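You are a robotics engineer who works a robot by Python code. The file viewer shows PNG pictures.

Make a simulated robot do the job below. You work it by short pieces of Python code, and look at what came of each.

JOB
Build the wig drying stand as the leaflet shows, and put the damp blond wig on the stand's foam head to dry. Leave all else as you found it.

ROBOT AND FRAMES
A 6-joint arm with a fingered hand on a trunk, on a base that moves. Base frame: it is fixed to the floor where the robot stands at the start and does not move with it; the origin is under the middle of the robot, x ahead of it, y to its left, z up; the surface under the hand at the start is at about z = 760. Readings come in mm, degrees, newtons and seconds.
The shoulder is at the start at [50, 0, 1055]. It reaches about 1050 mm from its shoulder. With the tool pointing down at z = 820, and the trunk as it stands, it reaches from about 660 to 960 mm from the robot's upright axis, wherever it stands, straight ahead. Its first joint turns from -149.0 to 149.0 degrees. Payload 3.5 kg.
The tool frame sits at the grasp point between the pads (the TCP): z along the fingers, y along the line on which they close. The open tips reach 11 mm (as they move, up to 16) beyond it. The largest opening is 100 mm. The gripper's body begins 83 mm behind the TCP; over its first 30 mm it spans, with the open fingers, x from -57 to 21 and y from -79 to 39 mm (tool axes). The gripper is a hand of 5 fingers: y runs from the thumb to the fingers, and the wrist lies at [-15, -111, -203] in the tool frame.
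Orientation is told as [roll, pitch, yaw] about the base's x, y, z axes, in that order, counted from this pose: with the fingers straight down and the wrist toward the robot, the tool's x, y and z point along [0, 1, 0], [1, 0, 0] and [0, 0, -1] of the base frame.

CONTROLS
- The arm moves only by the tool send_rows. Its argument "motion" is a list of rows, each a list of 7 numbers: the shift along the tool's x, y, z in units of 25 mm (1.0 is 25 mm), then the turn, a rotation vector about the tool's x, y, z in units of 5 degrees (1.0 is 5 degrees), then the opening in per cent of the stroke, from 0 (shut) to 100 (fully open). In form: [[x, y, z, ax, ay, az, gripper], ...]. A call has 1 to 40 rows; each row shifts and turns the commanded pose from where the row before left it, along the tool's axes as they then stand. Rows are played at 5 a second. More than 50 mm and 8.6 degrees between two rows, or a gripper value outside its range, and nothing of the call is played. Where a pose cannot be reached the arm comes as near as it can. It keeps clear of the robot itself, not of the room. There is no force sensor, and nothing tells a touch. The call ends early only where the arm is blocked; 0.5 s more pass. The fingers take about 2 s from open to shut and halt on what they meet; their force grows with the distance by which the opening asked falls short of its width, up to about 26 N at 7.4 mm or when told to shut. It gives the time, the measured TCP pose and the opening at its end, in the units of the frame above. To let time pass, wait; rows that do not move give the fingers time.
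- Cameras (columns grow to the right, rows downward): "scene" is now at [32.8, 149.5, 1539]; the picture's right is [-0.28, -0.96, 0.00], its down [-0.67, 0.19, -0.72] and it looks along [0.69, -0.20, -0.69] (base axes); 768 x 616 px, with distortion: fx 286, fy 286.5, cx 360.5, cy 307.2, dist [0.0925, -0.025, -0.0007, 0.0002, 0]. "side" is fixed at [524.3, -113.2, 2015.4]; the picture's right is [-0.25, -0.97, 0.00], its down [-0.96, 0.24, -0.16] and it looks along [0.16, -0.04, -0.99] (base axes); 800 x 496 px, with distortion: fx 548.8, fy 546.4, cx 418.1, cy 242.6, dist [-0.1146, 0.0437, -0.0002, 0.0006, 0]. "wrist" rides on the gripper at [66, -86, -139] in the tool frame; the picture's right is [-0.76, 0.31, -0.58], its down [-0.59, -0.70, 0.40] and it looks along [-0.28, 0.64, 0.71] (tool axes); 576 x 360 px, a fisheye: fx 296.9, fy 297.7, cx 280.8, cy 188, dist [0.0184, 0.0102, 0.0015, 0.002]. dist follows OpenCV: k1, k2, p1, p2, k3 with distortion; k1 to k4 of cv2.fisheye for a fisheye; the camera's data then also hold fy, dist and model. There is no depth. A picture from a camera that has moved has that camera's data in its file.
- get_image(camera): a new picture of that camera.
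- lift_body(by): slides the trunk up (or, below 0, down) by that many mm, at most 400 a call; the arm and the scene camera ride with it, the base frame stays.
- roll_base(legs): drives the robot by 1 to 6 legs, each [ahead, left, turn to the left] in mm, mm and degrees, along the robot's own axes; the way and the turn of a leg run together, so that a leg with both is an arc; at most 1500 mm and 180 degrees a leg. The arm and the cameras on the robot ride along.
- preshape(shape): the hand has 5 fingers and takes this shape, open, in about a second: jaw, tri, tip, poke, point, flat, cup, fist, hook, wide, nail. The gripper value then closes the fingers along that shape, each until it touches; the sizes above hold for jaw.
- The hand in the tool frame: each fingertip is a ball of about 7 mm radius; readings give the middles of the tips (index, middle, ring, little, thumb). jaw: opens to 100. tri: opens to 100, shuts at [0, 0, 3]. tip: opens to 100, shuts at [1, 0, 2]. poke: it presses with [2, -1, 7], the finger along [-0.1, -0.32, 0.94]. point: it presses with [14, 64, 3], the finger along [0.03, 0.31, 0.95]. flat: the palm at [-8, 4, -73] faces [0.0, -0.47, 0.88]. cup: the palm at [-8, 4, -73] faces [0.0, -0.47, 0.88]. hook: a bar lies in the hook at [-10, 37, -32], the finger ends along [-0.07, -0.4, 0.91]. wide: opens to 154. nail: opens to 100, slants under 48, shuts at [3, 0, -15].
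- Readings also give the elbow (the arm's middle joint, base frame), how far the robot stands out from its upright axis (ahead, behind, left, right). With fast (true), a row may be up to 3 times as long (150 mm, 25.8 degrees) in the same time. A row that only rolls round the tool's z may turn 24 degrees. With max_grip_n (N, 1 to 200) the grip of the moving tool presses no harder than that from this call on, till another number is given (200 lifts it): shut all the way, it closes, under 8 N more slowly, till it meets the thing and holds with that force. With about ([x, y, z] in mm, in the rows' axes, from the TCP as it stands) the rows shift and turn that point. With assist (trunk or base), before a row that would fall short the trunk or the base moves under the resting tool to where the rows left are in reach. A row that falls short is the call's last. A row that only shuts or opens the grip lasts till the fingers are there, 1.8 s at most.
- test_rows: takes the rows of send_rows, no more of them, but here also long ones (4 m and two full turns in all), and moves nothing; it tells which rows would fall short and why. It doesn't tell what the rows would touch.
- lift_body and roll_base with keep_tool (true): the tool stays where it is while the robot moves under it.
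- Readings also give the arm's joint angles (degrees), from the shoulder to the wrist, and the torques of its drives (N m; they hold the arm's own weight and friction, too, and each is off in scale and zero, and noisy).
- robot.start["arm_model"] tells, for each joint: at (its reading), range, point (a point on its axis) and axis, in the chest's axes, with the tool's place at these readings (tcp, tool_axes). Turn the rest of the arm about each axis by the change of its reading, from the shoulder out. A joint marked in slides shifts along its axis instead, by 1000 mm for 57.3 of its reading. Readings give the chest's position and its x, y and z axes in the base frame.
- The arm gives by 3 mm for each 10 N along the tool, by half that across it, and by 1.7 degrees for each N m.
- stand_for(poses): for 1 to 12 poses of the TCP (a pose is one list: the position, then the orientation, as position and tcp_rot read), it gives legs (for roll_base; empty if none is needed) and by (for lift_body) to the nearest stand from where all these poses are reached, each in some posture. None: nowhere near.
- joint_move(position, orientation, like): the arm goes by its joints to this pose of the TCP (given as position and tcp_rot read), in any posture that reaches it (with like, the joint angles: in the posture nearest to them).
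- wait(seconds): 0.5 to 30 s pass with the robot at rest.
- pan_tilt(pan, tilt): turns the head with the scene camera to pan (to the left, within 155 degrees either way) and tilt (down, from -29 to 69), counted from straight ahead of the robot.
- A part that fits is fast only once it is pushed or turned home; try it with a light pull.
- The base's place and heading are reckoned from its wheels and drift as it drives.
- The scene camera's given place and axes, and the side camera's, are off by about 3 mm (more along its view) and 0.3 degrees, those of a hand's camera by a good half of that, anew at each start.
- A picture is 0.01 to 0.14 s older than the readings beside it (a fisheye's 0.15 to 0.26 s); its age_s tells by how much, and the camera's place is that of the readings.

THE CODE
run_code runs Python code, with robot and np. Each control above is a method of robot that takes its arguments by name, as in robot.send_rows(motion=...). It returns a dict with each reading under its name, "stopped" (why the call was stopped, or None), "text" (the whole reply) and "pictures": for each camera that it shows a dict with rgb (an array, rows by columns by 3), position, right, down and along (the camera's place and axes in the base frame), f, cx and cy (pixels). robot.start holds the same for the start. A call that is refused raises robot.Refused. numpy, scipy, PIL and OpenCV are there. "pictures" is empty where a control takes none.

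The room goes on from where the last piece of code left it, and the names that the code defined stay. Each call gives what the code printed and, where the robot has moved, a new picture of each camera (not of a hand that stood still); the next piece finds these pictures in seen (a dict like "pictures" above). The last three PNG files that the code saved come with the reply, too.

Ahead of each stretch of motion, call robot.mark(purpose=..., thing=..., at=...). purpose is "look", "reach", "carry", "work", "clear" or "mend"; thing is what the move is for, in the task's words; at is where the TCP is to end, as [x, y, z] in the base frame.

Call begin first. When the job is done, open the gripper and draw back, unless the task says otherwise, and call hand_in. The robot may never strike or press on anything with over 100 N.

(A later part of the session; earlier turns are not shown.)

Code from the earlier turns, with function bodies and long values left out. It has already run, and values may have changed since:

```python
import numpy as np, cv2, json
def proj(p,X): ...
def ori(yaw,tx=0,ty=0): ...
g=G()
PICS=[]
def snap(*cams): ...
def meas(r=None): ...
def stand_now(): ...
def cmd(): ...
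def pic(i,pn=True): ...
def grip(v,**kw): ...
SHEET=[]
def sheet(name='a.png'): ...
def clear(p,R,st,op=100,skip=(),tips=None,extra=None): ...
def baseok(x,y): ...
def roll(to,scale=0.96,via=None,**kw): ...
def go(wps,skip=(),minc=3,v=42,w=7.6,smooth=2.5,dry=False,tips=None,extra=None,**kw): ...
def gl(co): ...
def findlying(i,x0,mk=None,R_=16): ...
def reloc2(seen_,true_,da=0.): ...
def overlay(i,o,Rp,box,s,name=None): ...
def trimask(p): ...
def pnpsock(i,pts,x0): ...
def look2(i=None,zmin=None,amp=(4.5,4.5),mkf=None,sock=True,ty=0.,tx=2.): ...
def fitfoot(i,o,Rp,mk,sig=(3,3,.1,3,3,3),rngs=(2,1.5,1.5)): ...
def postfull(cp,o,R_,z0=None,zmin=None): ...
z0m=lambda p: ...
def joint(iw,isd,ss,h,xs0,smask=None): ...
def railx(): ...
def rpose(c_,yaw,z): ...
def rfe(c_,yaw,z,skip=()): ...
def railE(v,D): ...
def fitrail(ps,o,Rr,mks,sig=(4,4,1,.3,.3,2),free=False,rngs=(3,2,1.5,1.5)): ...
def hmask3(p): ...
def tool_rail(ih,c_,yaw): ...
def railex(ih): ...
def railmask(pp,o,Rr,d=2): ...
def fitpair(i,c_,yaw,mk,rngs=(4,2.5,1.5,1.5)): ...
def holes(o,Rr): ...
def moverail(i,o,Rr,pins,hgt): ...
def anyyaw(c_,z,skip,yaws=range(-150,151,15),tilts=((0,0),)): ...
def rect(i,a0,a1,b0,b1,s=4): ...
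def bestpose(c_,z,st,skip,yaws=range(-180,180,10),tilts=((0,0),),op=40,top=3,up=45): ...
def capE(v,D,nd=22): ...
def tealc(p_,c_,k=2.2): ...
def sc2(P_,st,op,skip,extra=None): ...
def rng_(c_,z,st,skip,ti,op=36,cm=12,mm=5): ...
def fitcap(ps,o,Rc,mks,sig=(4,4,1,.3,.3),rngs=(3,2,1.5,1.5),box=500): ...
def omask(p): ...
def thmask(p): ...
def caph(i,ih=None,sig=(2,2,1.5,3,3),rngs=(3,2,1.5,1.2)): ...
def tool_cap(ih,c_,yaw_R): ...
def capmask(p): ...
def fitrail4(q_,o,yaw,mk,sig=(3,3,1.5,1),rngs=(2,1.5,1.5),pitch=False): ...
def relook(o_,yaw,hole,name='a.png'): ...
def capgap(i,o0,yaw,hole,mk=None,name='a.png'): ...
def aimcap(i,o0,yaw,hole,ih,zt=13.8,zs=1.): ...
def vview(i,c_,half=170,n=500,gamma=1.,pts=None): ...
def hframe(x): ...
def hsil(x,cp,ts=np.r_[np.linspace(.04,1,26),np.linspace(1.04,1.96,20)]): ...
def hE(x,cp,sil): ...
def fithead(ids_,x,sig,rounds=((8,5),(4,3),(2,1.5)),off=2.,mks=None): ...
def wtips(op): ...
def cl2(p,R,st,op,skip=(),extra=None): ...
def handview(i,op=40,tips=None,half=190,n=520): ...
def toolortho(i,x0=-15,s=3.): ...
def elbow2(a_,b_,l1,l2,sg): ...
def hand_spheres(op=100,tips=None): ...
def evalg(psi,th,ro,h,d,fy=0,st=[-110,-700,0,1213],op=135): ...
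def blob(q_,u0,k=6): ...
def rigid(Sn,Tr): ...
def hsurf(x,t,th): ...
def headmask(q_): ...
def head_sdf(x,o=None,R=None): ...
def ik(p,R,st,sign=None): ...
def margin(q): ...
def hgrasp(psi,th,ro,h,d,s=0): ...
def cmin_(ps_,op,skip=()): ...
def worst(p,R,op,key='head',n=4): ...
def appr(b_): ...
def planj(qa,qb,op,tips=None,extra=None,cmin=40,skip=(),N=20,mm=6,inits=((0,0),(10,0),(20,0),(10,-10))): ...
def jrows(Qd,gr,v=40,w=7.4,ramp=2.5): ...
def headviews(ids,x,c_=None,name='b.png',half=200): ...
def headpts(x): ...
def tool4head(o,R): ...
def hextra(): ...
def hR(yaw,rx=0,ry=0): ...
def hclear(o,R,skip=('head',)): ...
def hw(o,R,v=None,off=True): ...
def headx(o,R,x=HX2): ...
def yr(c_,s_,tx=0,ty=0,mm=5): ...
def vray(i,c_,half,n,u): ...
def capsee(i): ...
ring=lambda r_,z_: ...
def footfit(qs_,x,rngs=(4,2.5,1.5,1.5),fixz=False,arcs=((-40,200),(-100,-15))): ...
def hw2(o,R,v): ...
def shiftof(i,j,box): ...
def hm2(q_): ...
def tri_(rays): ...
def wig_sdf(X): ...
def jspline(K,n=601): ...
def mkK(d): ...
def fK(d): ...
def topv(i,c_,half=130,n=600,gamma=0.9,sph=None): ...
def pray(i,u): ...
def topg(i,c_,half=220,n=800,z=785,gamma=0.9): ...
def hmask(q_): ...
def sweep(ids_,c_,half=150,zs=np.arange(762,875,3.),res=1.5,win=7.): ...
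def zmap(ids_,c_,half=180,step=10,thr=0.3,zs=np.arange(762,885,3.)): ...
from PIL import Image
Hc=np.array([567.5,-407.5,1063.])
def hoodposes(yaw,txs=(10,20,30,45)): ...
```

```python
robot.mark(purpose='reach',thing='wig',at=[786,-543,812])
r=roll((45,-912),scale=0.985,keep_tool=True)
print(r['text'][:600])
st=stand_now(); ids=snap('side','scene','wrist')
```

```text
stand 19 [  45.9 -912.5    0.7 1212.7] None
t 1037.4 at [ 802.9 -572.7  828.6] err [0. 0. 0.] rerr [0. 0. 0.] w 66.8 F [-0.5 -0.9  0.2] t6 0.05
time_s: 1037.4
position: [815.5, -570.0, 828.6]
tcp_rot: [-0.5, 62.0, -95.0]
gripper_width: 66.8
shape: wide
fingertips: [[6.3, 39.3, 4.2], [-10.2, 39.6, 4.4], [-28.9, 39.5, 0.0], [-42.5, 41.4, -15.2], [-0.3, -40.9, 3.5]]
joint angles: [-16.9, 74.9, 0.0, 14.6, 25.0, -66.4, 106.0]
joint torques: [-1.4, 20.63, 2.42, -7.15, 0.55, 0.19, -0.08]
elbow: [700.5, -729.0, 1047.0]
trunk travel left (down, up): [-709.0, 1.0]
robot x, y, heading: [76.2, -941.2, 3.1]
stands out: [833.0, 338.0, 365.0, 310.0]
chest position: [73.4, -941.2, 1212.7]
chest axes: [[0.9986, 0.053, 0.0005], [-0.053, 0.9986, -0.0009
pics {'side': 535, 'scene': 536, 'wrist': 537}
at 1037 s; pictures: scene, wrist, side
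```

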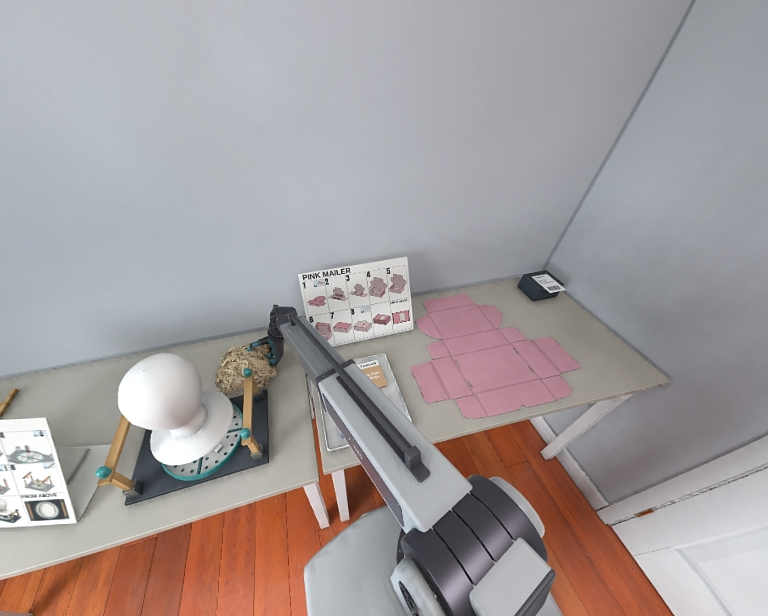

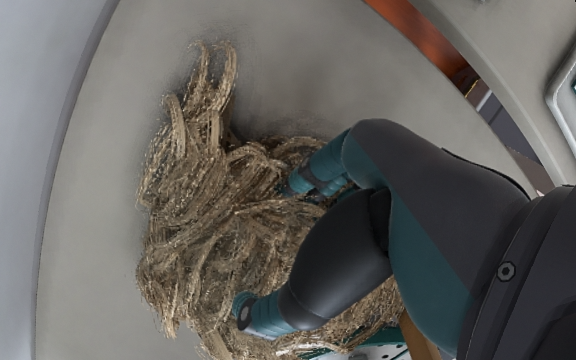

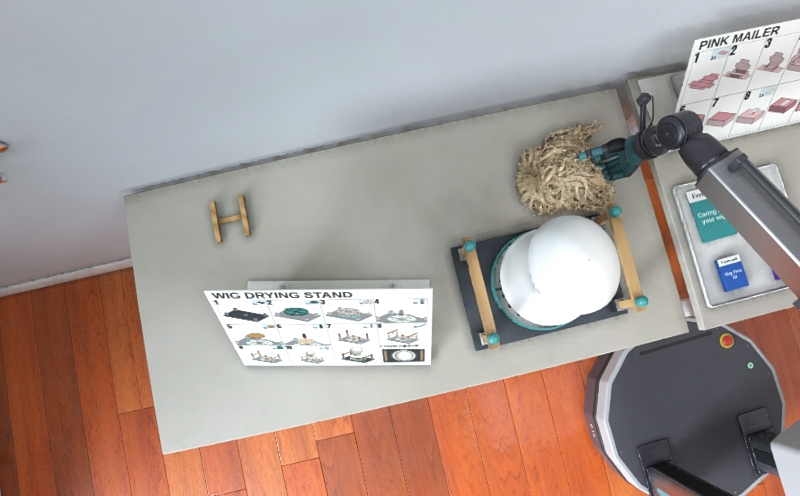

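```python
def tipsw():
    p_,R_=meas()[:2]; return p_+np.array(g.last['fingertips'])@R_.T
T_=tipsw(); print(T_.round(0))
SHEET.clear()
SHEET.append(vview(535,(790,-560,820),130,520,pts=T_))
SHEET.append(vview(536,(790,-560,820),130,520,pts=np.r_[T_,[[658,-563,942],[658,-563,928]]]))
SHEET.append(vview(536,(567,-407,980),260,520,pts=[[474,-250,930],[468.5,-562,930],[658,-563,930],[567.5,-407.5,1140]]))
sheet('a.png')
```

```text
[[ 807. -588.  792.]
 [ 791. -586.  792.]
 [ 772. -588.  794.]
 [ 757. -600.  799.]
 [ 805. -551.  863.]]
at 1037 s; pictures: a.png
```

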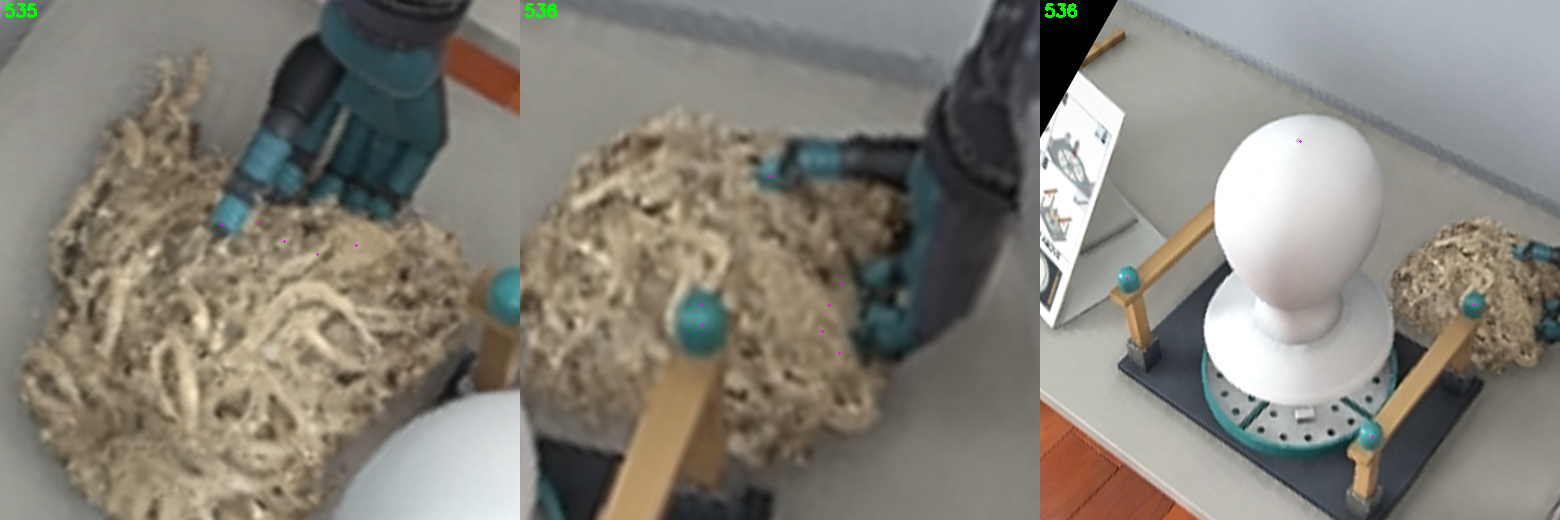

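```python
def tipsat(p_,R_,op):
    t_=wtips(op) if op>=100 else wtips(100)+np.array([[0,-(100-op)/2,0]]*4+[[0,(100-op)/2,0]])
    return (np.array(p_)+t_@R_.T).round(0)
W_=[(np.array([796,-553,834.]),ori(-98,48,2),98/1.54),(np.array([789,-541,826.]),ori(-98,36,3),112/1.54),(np.array([786,-542,811.]),ori(-98,27,4),106/1.54,12)]
for w_ in W_: print(tipsat(w_[0],w_[1],w_[2]*1.54).tolist())
tr=go(W_,skip=('wig',),dry=True,v=25,w=6)
for p_,R_,gr in tr: print(p_.round(0),round(gr*1.54),tipsat(p_,R_,gr*1.54)[[1,4]].tolist())
```

```text
[[798.0, -590.0, 793.0], [780.0, -585.0, 789.0], [764.0, -585.0, 792.0], [746.0, -595.0, 808.0], [802.0, -513.0, 874.0]]
[[788.0, -593.0, 793.0], [771.0, -589.0, 788.0], [755.0, -588.0, 790.0], [737.0, -593.0, 809.0], [797.0, -490.0, 864.0]]
[[785.0, -595.0, 786.0], [767.0, -592.0, 781.0], [751.0, -591.0, 783.0], [734.0, -593.0, 803.0], [794.0, -488.0, 838.0]]
rows 10 margin 9.4 jump 6 qmin [-29.  75.   0.  15. -10. -81. 107.] qmax [-17.  78.   0.  17.  24. -67. 132.] {'table': 11, 'leaflet2': 65, 'sockets': 49, 'postBR': 46, 'railR': 37, 'capBR': 48}
[ 802. -571.  829.] 66 [[788.0, -585.0, 792.0], [806.0, -549.0, 864.0]]
[ 801. -567.  830.] 75 [[786.0, -585.0, 790.0], [805.0, -540.0, 867.0]]
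[ 798. -560.  832.] 87 [[783.0, -585.0, 789.0], [804.0, -526.0, 871.0]]
[ 795. -553.  832.] 99 [[779.0, -586.0, 788.0], [802.0, -512.0, 872.0]]
[ 792. -547.  830.] 105 [[775.0, -587.0, 788.0], [799.0, -501.0, 869.0]]
[ 790. -543.  825.] 111 [[771.0, -591.0, 787.0], [797.0, -493.0, 863.0]]
[ 787. -542.  818.] 109 [[769.0, -591.0, 784.0], [795.0, -489.0, 850.0]]
[ 786. -542.  813.] 106 [[768.0, -591.0, 782.0], [795.0, -488.0, 841.0]]
[ 786. -542.  811.] 106 [[767.0, -592.0, 781.0], [794.0, -488.0, 838.0]]
[ 786. -542.  811.] 106 [[767.0, -592.0, 781.0], [794.0, -488.0, 838.0]]
at 1037 s; pictures: none, as the robot has not moved
```

```python
r=go(W_,skip=('wig',),v=25,w=6)
ids=snap('side','scene','wrist')
def look3(ids,c_,half=150,pts=None,name='a.png'):
    SHEET.clear()
    SHEET.append(vview(ids['side'],c_,half,780,pts=pts)); SHEET.append(vview(ids['scene'],c_,half,780,pts=pts)); sheet(name)
    if 'wrist' in ids: Image.fromarray(PICS[ids['wrist']]['rgb']).resize((1152,720),Image.BICUBIC).save('b.png')
print(tipsw().round(0)); look3(ids,(780,-530,820),150,tipsw())
```

```text
rows 10 margin 9.4 jump 6 qmin [-29.  75.   0.  15. -10. -81. 107.] qmax [-17.  78.   0.  17.  24. -67. 132.] {'table': 11, 'leaflet2': 65, 'sockets': 49, 'postBR': 46, 'railR': 37, 'capBR': 48}
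t 1039.7 at [ 785.9 -542.4  811.3] err [-0.1 -0.4  0.3] rerr [-0.  -0.  -0.1] w 106.9 F [-0.4 -0.3  0.5] t6 -0.0
pics {'side': 538, 'scene': 539, 'wrist': 540}
[[ 784. -596.  786.]
 [ 768. -594.  782.]
 [ 752. -593.  783.]
 [ 734. -594.  804.]
 [ 794. -488.  838.]]
at 1040 s; pictures: scene, wrist, side, a.png, b.png
```

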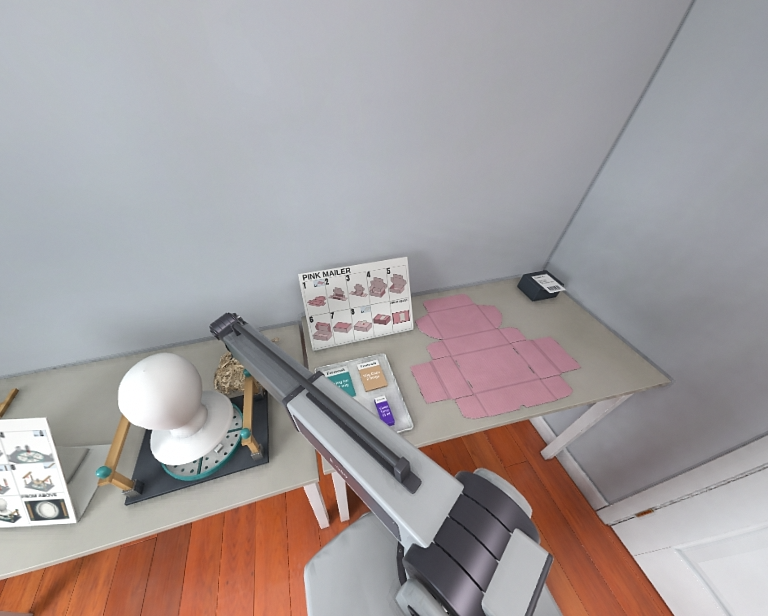

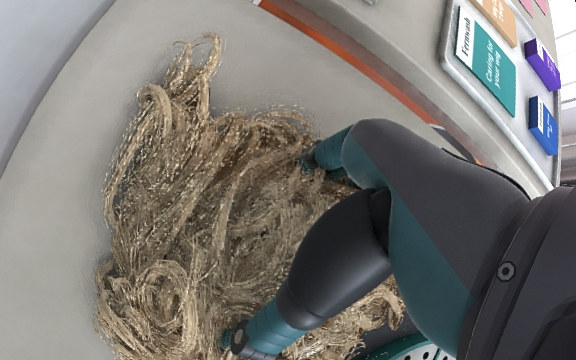

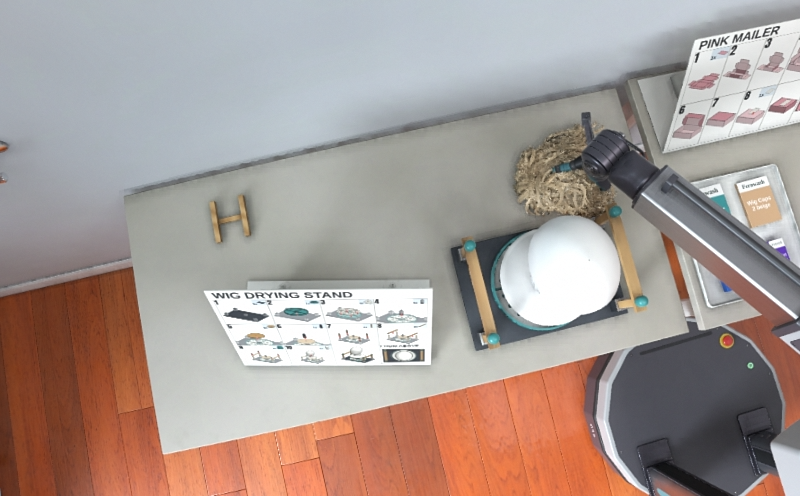

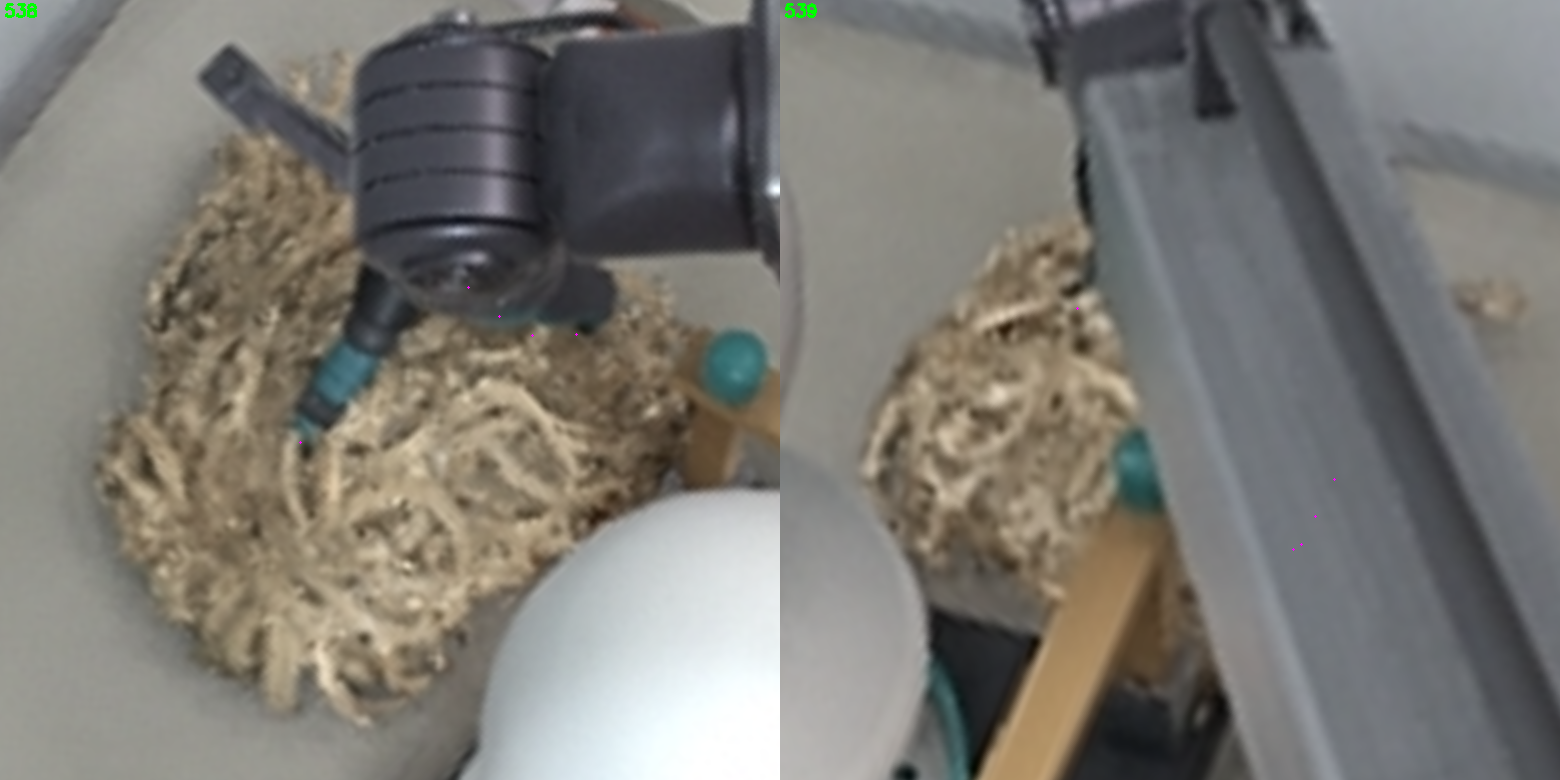

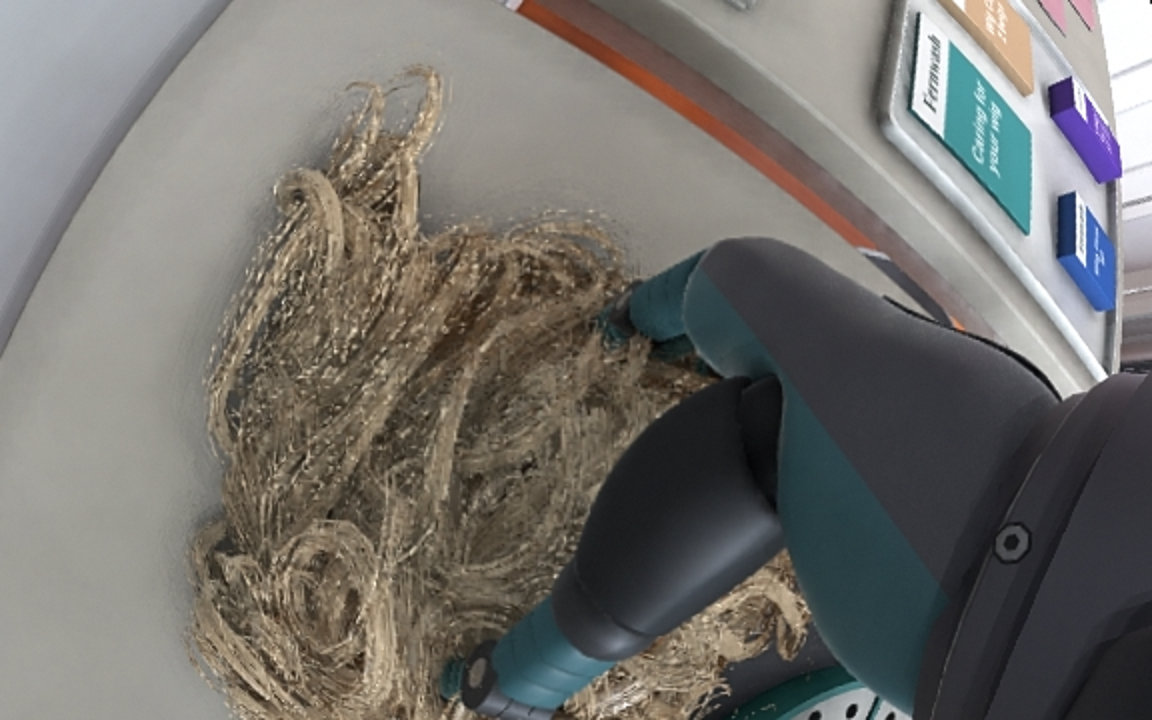

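```python
def flowv(i,j,c_,half=150,n=600,z=825,name=None,step=24):
    A_=topv(i,np.array([c_[0],c_[1],z]),half,n,0.9); B_=topv(j,np.array([c_[0],c_[1],z]),half,n,0.9)
    f_=cv2.calcOpticalFlowFarneback(cv2.cvtColor(A_,cv2.COLOR_RGB2GRAY),cv2.cvtColor(B_,cv2.COLOR_RGB2GRAY),None,0.5,4,31,5,7,1.5,0)
    C_=B_.copy()
    for v in range(12,n,step):
        for u in range(12,n,step):
            d=f_[v,u]; cv2.line(C_,(u,v),(int(u+2*d[0]),int(v+2*d[1])),(255,0,0),1); cv2.circle(C_,(u,v),1,(0,0,255),-1)
    return A_,B_,C_
A_,B_,C_=flowv(535,538,(780,-520),150,530)
SHEET.clear(); SHEET.extend([A_,B_,C_]); sheet('a.png')
```

```text
at 1040 s; pictures: a.png
```

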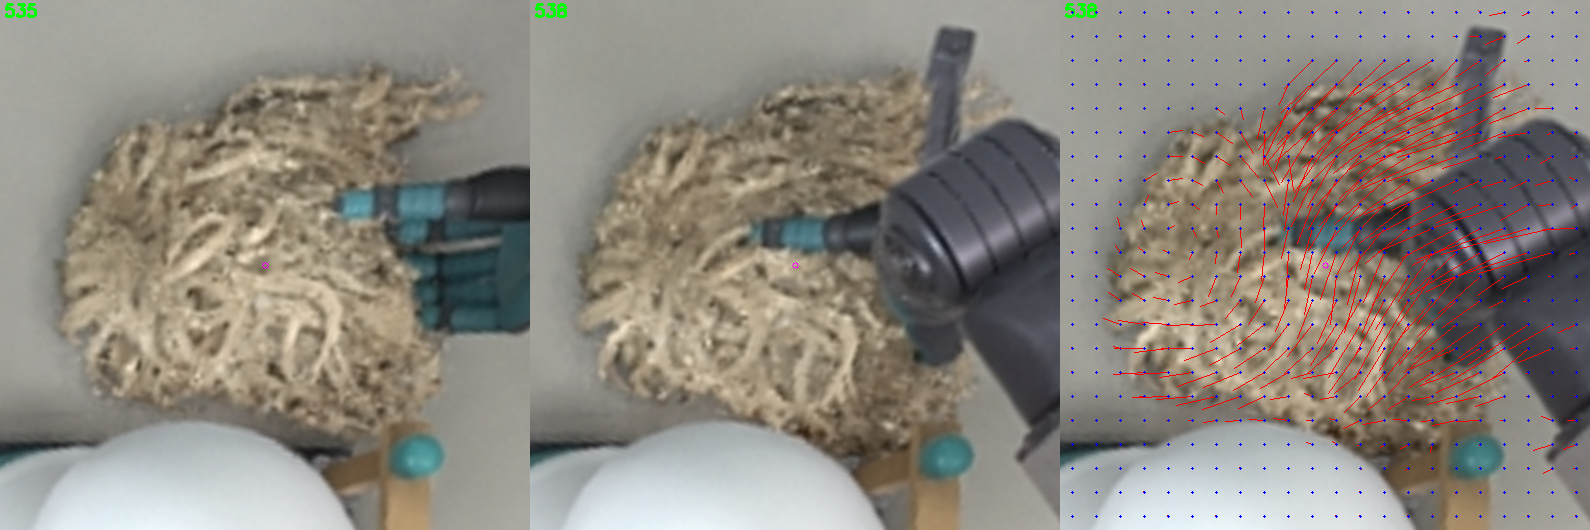

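```python
r=grip(0,max_grip_n=200)
for k in range(3):
    if r['gripper_width']<14: break
    w0=r['gripper_width']; r=robot.wait(1.0); g.last=r; print(r['gripper_width'],r['fingertips'])
    if w0-r['gripper_width']<0.7: break
ids=snap('side','scene','wrist'); print(tipsw().round(0)); look3(ids,(780,-530,820),150,tipsw())
```

```text
t 1040.8 at [ 786.  -542.6  811.3] err [ 0.  -0.6  0.3] rerr [-0.  -0.  -0.1] w 90.1 F [-0.1 -0.5  0.1] t6 0.01
  tips [[5.8, 51.8, 0.3], [-11.3, 47.1, 3.1], [-26.8, 48.3, 0.4], [-43.1, 49.4, -17.5], [-0.3, -51.9, 3.1]]
Traceback (most recent call last):
  File "code563", line 4, in <module>
    w0=r['gripper_width']; r=robot.wait(1.0); g.last=r; print(r['gripper_width'],r['fingertips'])
                             ~~~~~~~~~~^^^^^
TypeError: Robot.__getattr__.<locals>.call() takes 0 positional arguments but 1 was given
at 1041 s; pictures: scene, wrist, side
```

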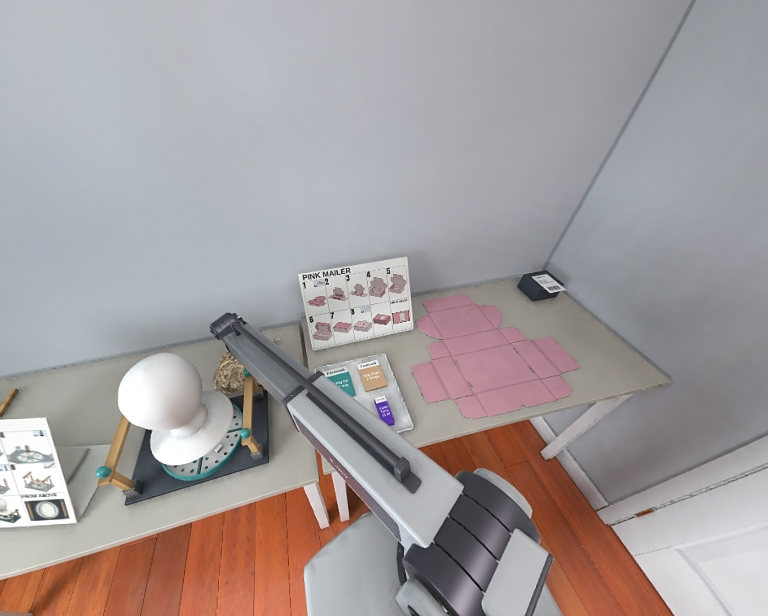

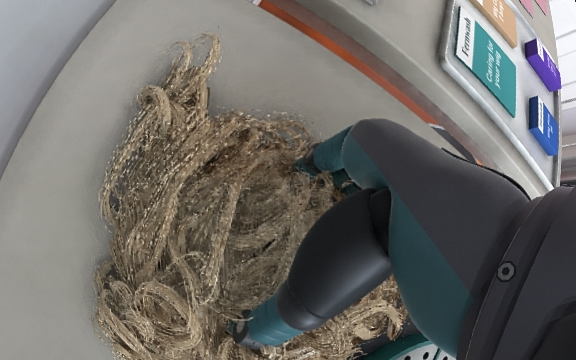

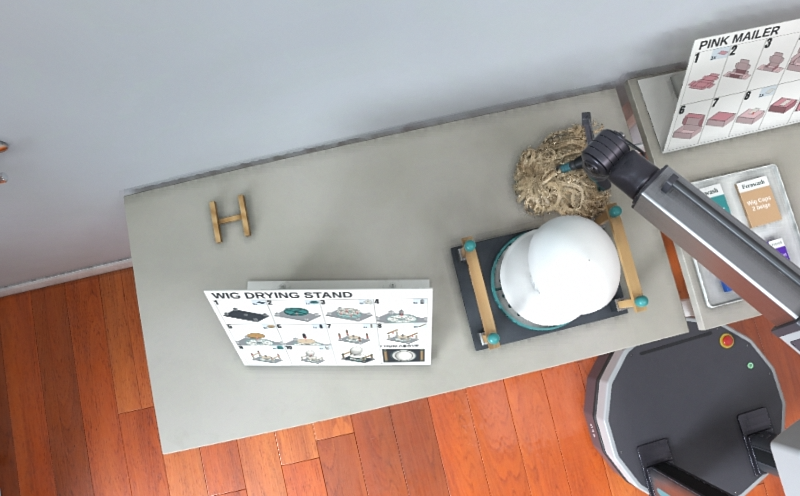

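```python
def waitshut(n=8,dt=1.5,tol=0.7):
    r=g.last
    for k in range(n):
        w0=r['gripper_width']; r=robot.wait(seconds=dt); g.last=r; print(r['time_s'],r['gripper_width'],r['fingertips'])
        if w0-r['gripper_width']<tol or r['gripper_width']<6: break
    return r
r=waitshut()
ids=snap('side','scene','wrist'); print(tipsw().round(0)); look3(ids,(780,-530,820),150,tipsw())
```

```text
1046.9 11.0 [[6.3, 34.3, 3.9], [-11.5, -0.9, 3.4], [-27.4, 14.3, -0.6], [-43.1, 16.2, -10.8], [7.7, 10.5, -5.4]]
1048.4 11.0 [[6.3, 34.3, 3.9], [-11.5, -0.9, 3.4], [-27.4, 14.3, -0.6], [-43.1, 16.2, -10.8], [7.7, 10.5, -5.4]]
pics {'side': 541, 'scene': 542, 'wrist': 543}
[[ 789. -572.  793.]
 [ 775. -538.  808.]
 [ 757. -551.  803.]
 [ 740. -554.  811.]
 [ 792. -555.  812.]]
at 1048 s; pictures: scene, wrist, side, a.png, b.png
```

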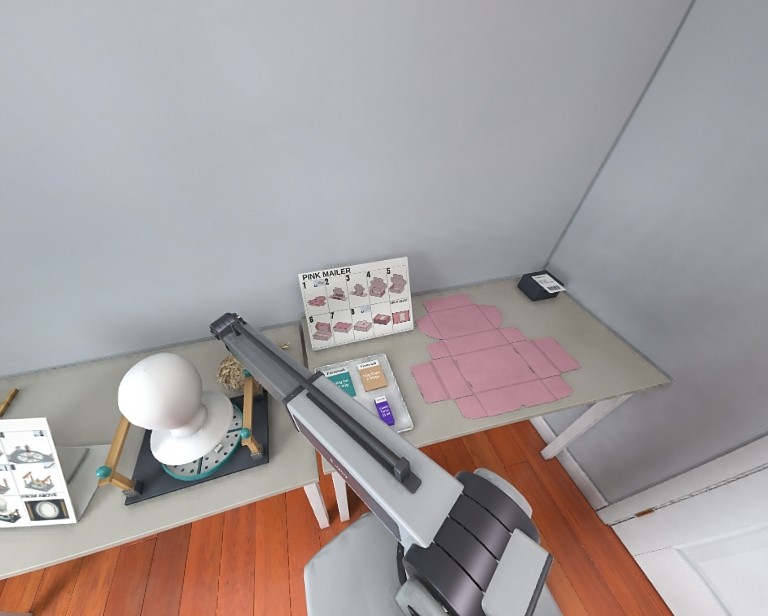

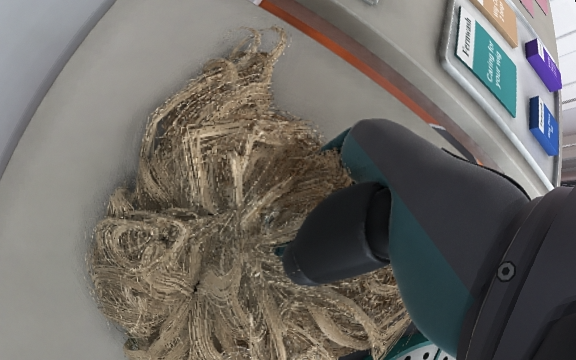

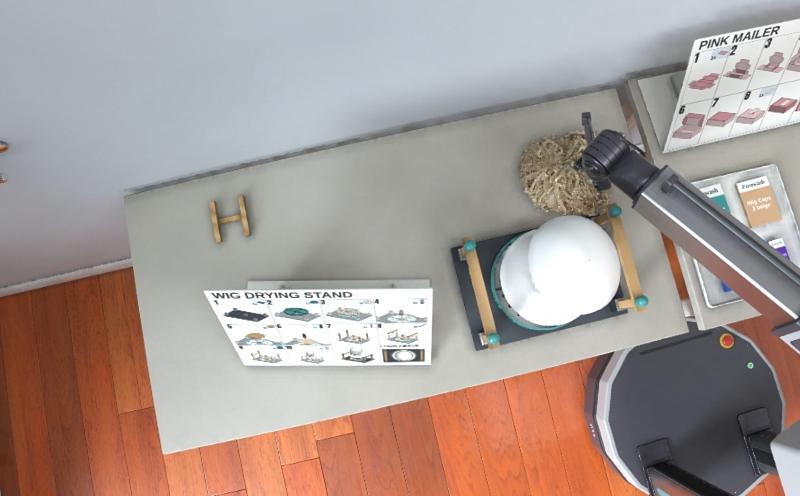

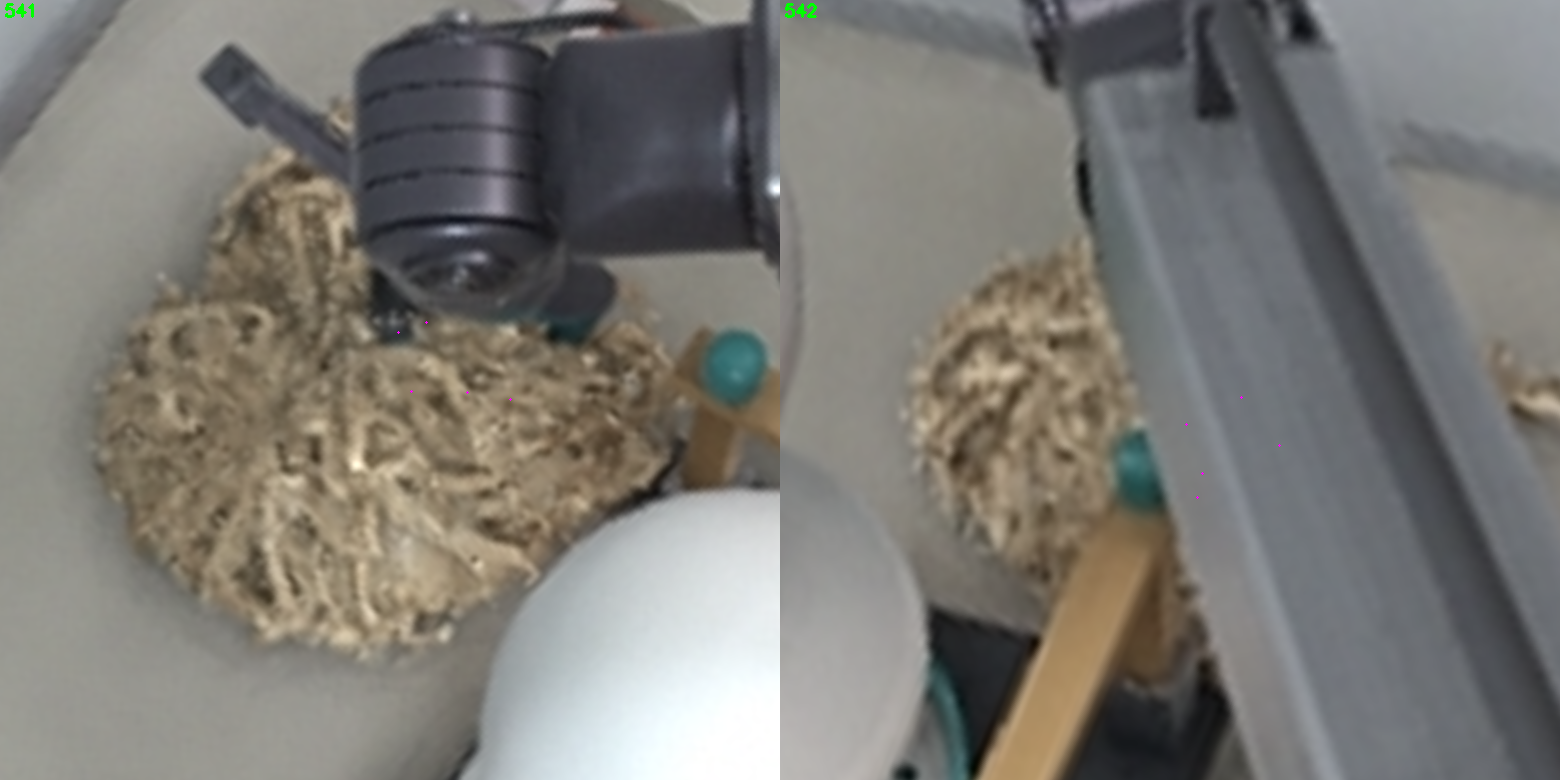

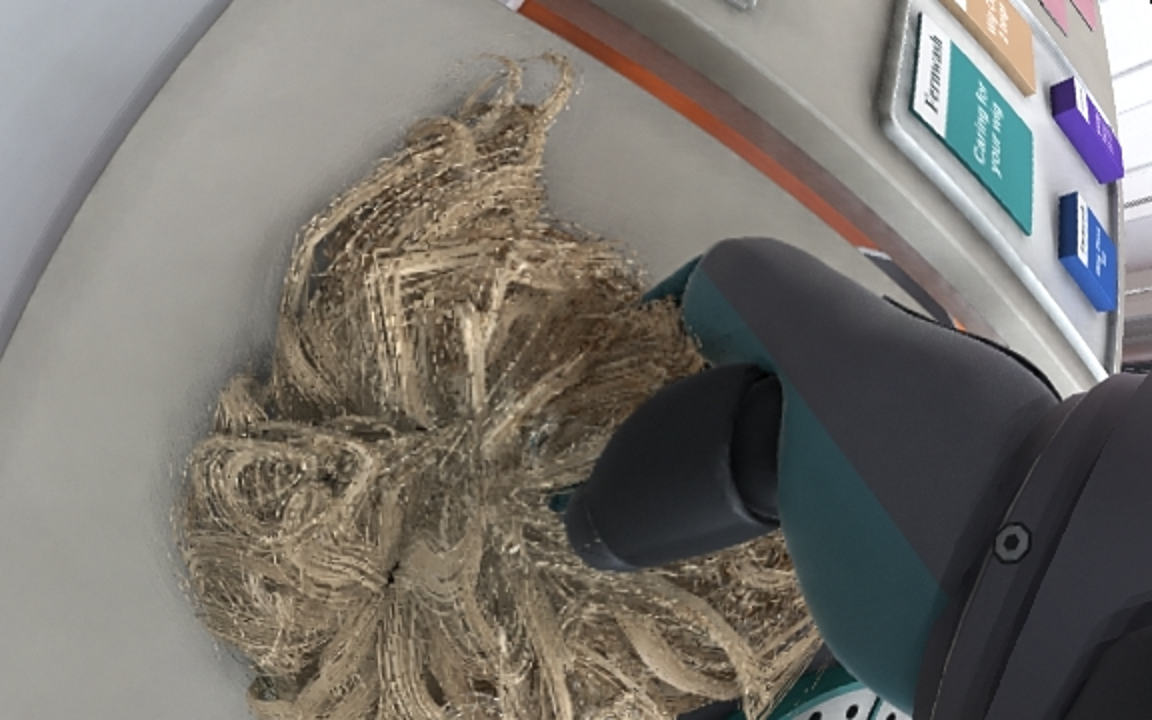

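```python
robot.mark(purpose='carry',thing='wig',at=[795,-540,1080])
p_,R_=cmd()
r=go([(p_+[2,0,40],R_,0,12),(np.array([795,-540,1080.]),R_,0,28)],skip=('wig',))
print(r['fingertips'])
ids=snap('side','scene','wrist'); print(tipsw().round(0)); look3(ids,(790,-520,1010),190,tipsw())
```

```text
rows 16 margin 9.6 jump 2 qmin [ -29.   78.    0.   17.  -10. -101.  128.] qmax [-29.  97.   0.  17. -10. -81. 132.] {'table': 37, 'sockets': 50, 'postBR': 46, 'railR': 37, 'capBR': 47}
t 1051.8 at [ 795.2 -541.4 1079.8] err [ 0.2 -1.4 -0.2] rerr [-0.01 -0.09  0.06] w 11.0 F [-0.3 -0.1 -1. ] t6 0.06
[[5.6, 33.9, 4.2], [-11.5, -0.9, 3.4], [-27.4, 14.3, -0.6], [-41.9, 16.2, -10.6], [7.7, 10.5, -5.4]]
pics {'side': 544, 'scene': 545, 'wrist': 546}
[[ 797. -570. 1061.]
 [ 784. -537. 1076.]
 [ 766. -550. 1072.]
 [ 751. -553. 1079.]
 [ 801. -554. 1080.]]
at 1054 s; pictures: scene, wrist, side, a.png, b.png
```

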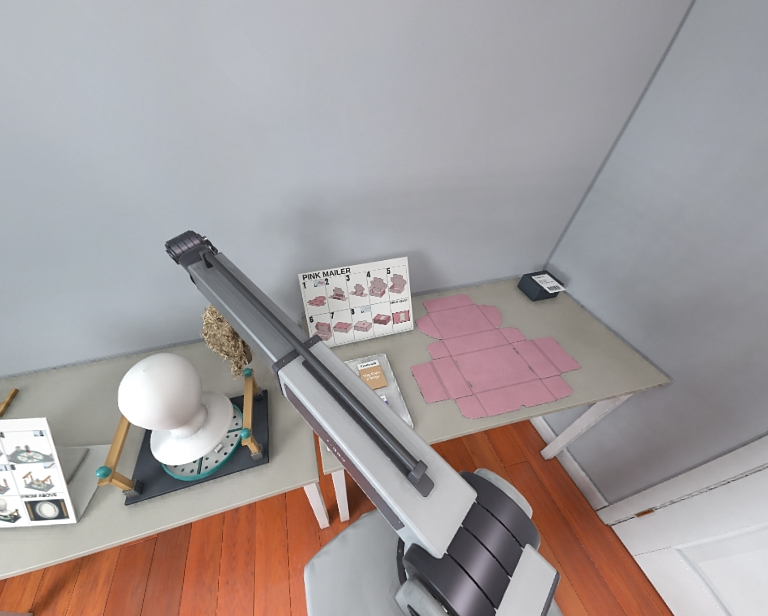

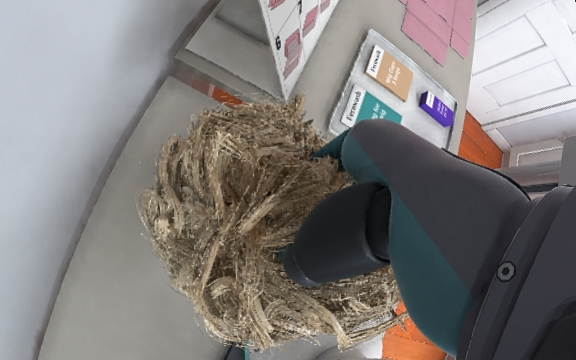

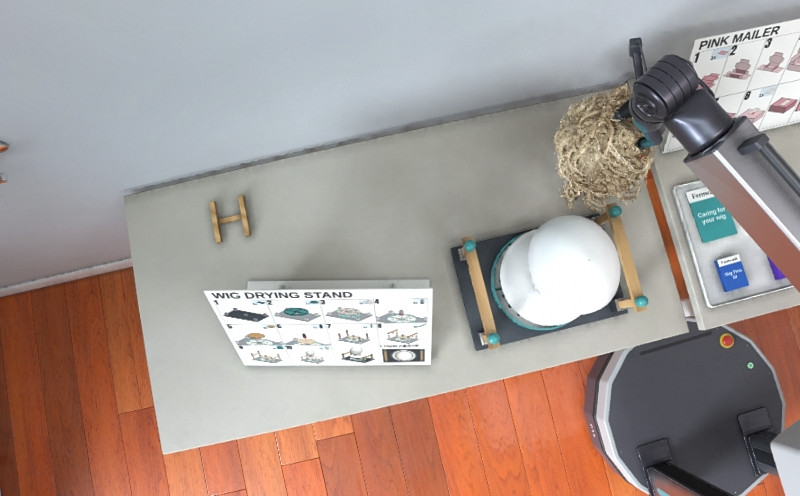

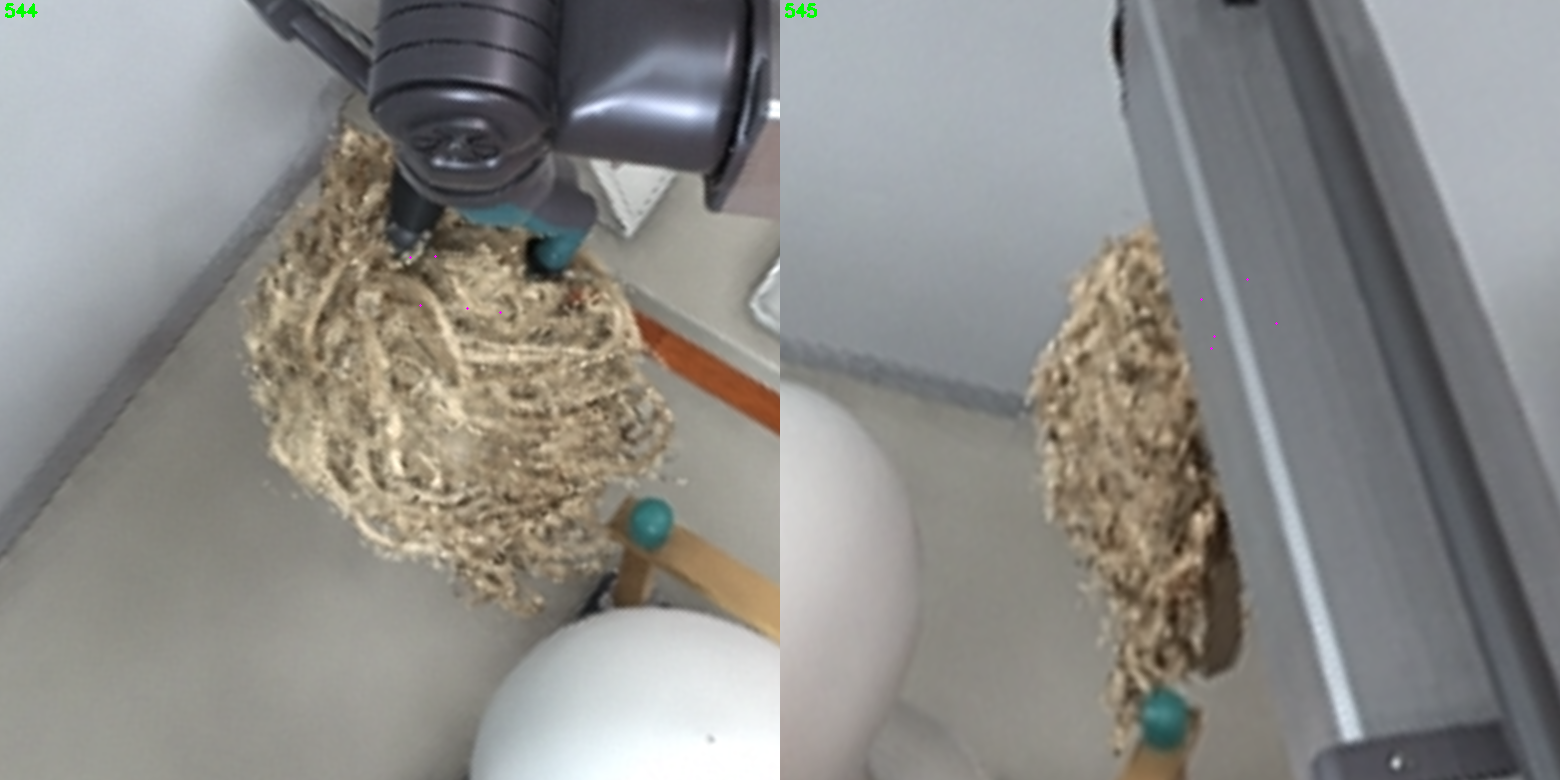

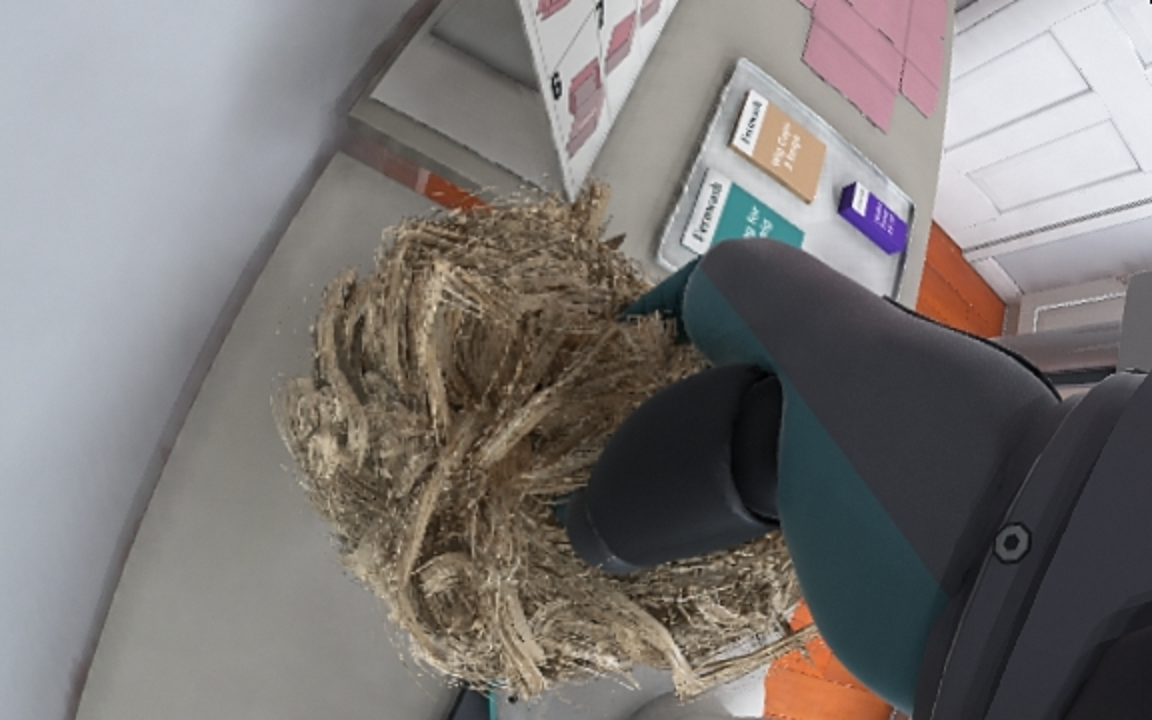

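```python
def planev(i,c_,e1,e2,half=200,n=780,gamma=0.85,pts=None,lab=(1,2)):
    q_=pic(i); t=np.linspace(-half,half,n); A_,B_=np.meshgrid(t,t); e1=np.array(e1,float); e2=np.array(e2,float); c_=np.array(c_,float)
    X_=c_+A_[...,None]*e1-B_[...,None]*e2; u=proj(q_,X_.reshape(-1,3)).reshape(n,n,2).astype(np.float32)
    im=cv2.remap(q_['rgb'],u[...,0],u[...,1],cv2.INTER_CUBIC); im=np.ascontiguousarray((255*(im/255.)**gamma).astype(np.uint8))
    for s in range(-int(half//50)*50,int(half)+1,50):
        k=int((s+half)/(2*half)*(n-1)); cv2.line(im,(k,n-10),(k,n),(255,0,0),1); cv2.putText(im,'%d'%(c_+s*e1)[lab[0]] if lab[0] is not None else str(s),(k-16,n-14),0,0.4,(255,0,0),1)
        cv2.line(im,(0,k),(10,k),(255,0,0),1); cv2.putText(im,'%d'%(c_-s*e2)[lab[1]],(12,k+4),0,0.4,(255,0,0),1)
    if pts is not None:
        cp=np.array(q_['position']); nn=np.cross(e1,e2)
        for P_ in np.array(pts,float):
            w=cp+(P_-cp)*((c_-cp)@nn)/((P_-cp)@nn)-c_; cv2.circle(im,(int((w@e1+half)/(2*half)*(n-1)),int((-w@e2+half)/(2*half)*(n-1))),2,(255,0,255),-1)
    cv2.putText(im,str(i),(40,16),0,0.55,(0,255,0),2); return im
print(pic(545)['position'])
SHEET.clear(); SHEET.append(topg(544,(780,-530),200,780,z=1030)); SHEET.append(planev(545,(780,-530,950),(0,-1,0),(0,0,1),250,pts=tipsw())); sheet('a.png')
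Image.fromarray(vview(545,(790,-540,920),110,900,gamma=0.7)).save('b.png')
```

```text
[  77.97 -762.81 1696.62]
at 1054 s; pictures: a.png, b.png
```

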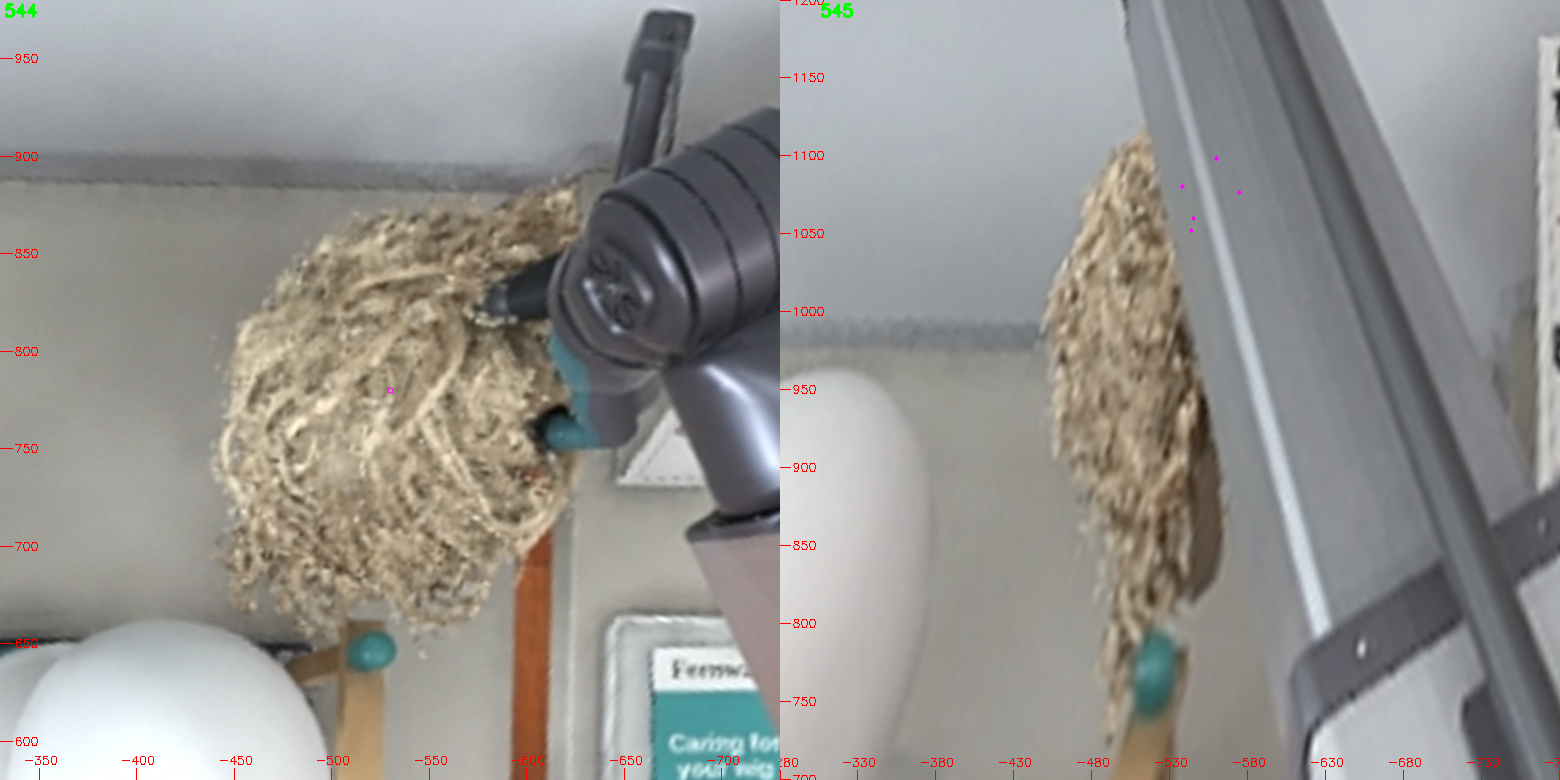

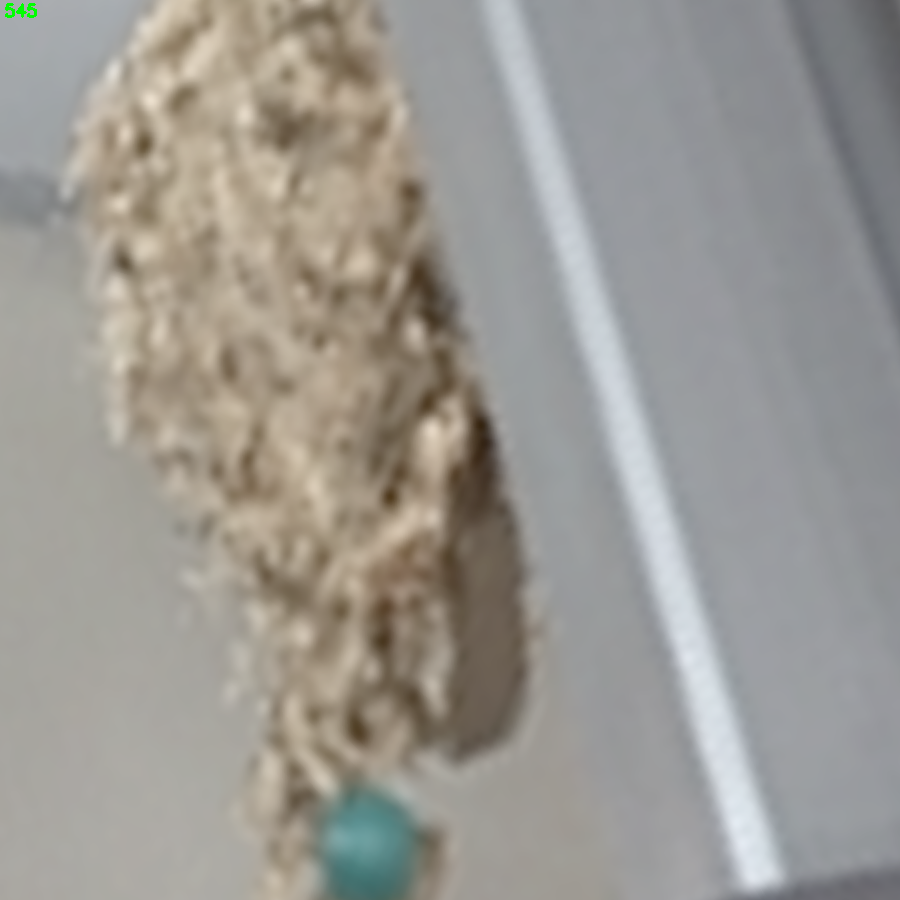

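```python
def crop(i,box,s=3,gamma=0.85):
    im=PICS[i]['rgb'][box[1]:box[3],box[0]:box[2]]; im=cv2.resize(im,None,fx=s,fy=s,interpolation=cv2.INTER_LANCZOS4); return (255*(im/255.)**gamma).astype(np.uint8)
Image.fromarray(np.hstack([crop(543,(80,60,350,360),3),crop(546,(110,60,380,360),3)])).save('a.png')
Image.fromarray(np.hstack([crop(541,(510,115,630,225),7),crop(544,(545,90,665,200),7)])).save('b.png')
```

```text
at 1054 s; pictures: a.png, b.png
```

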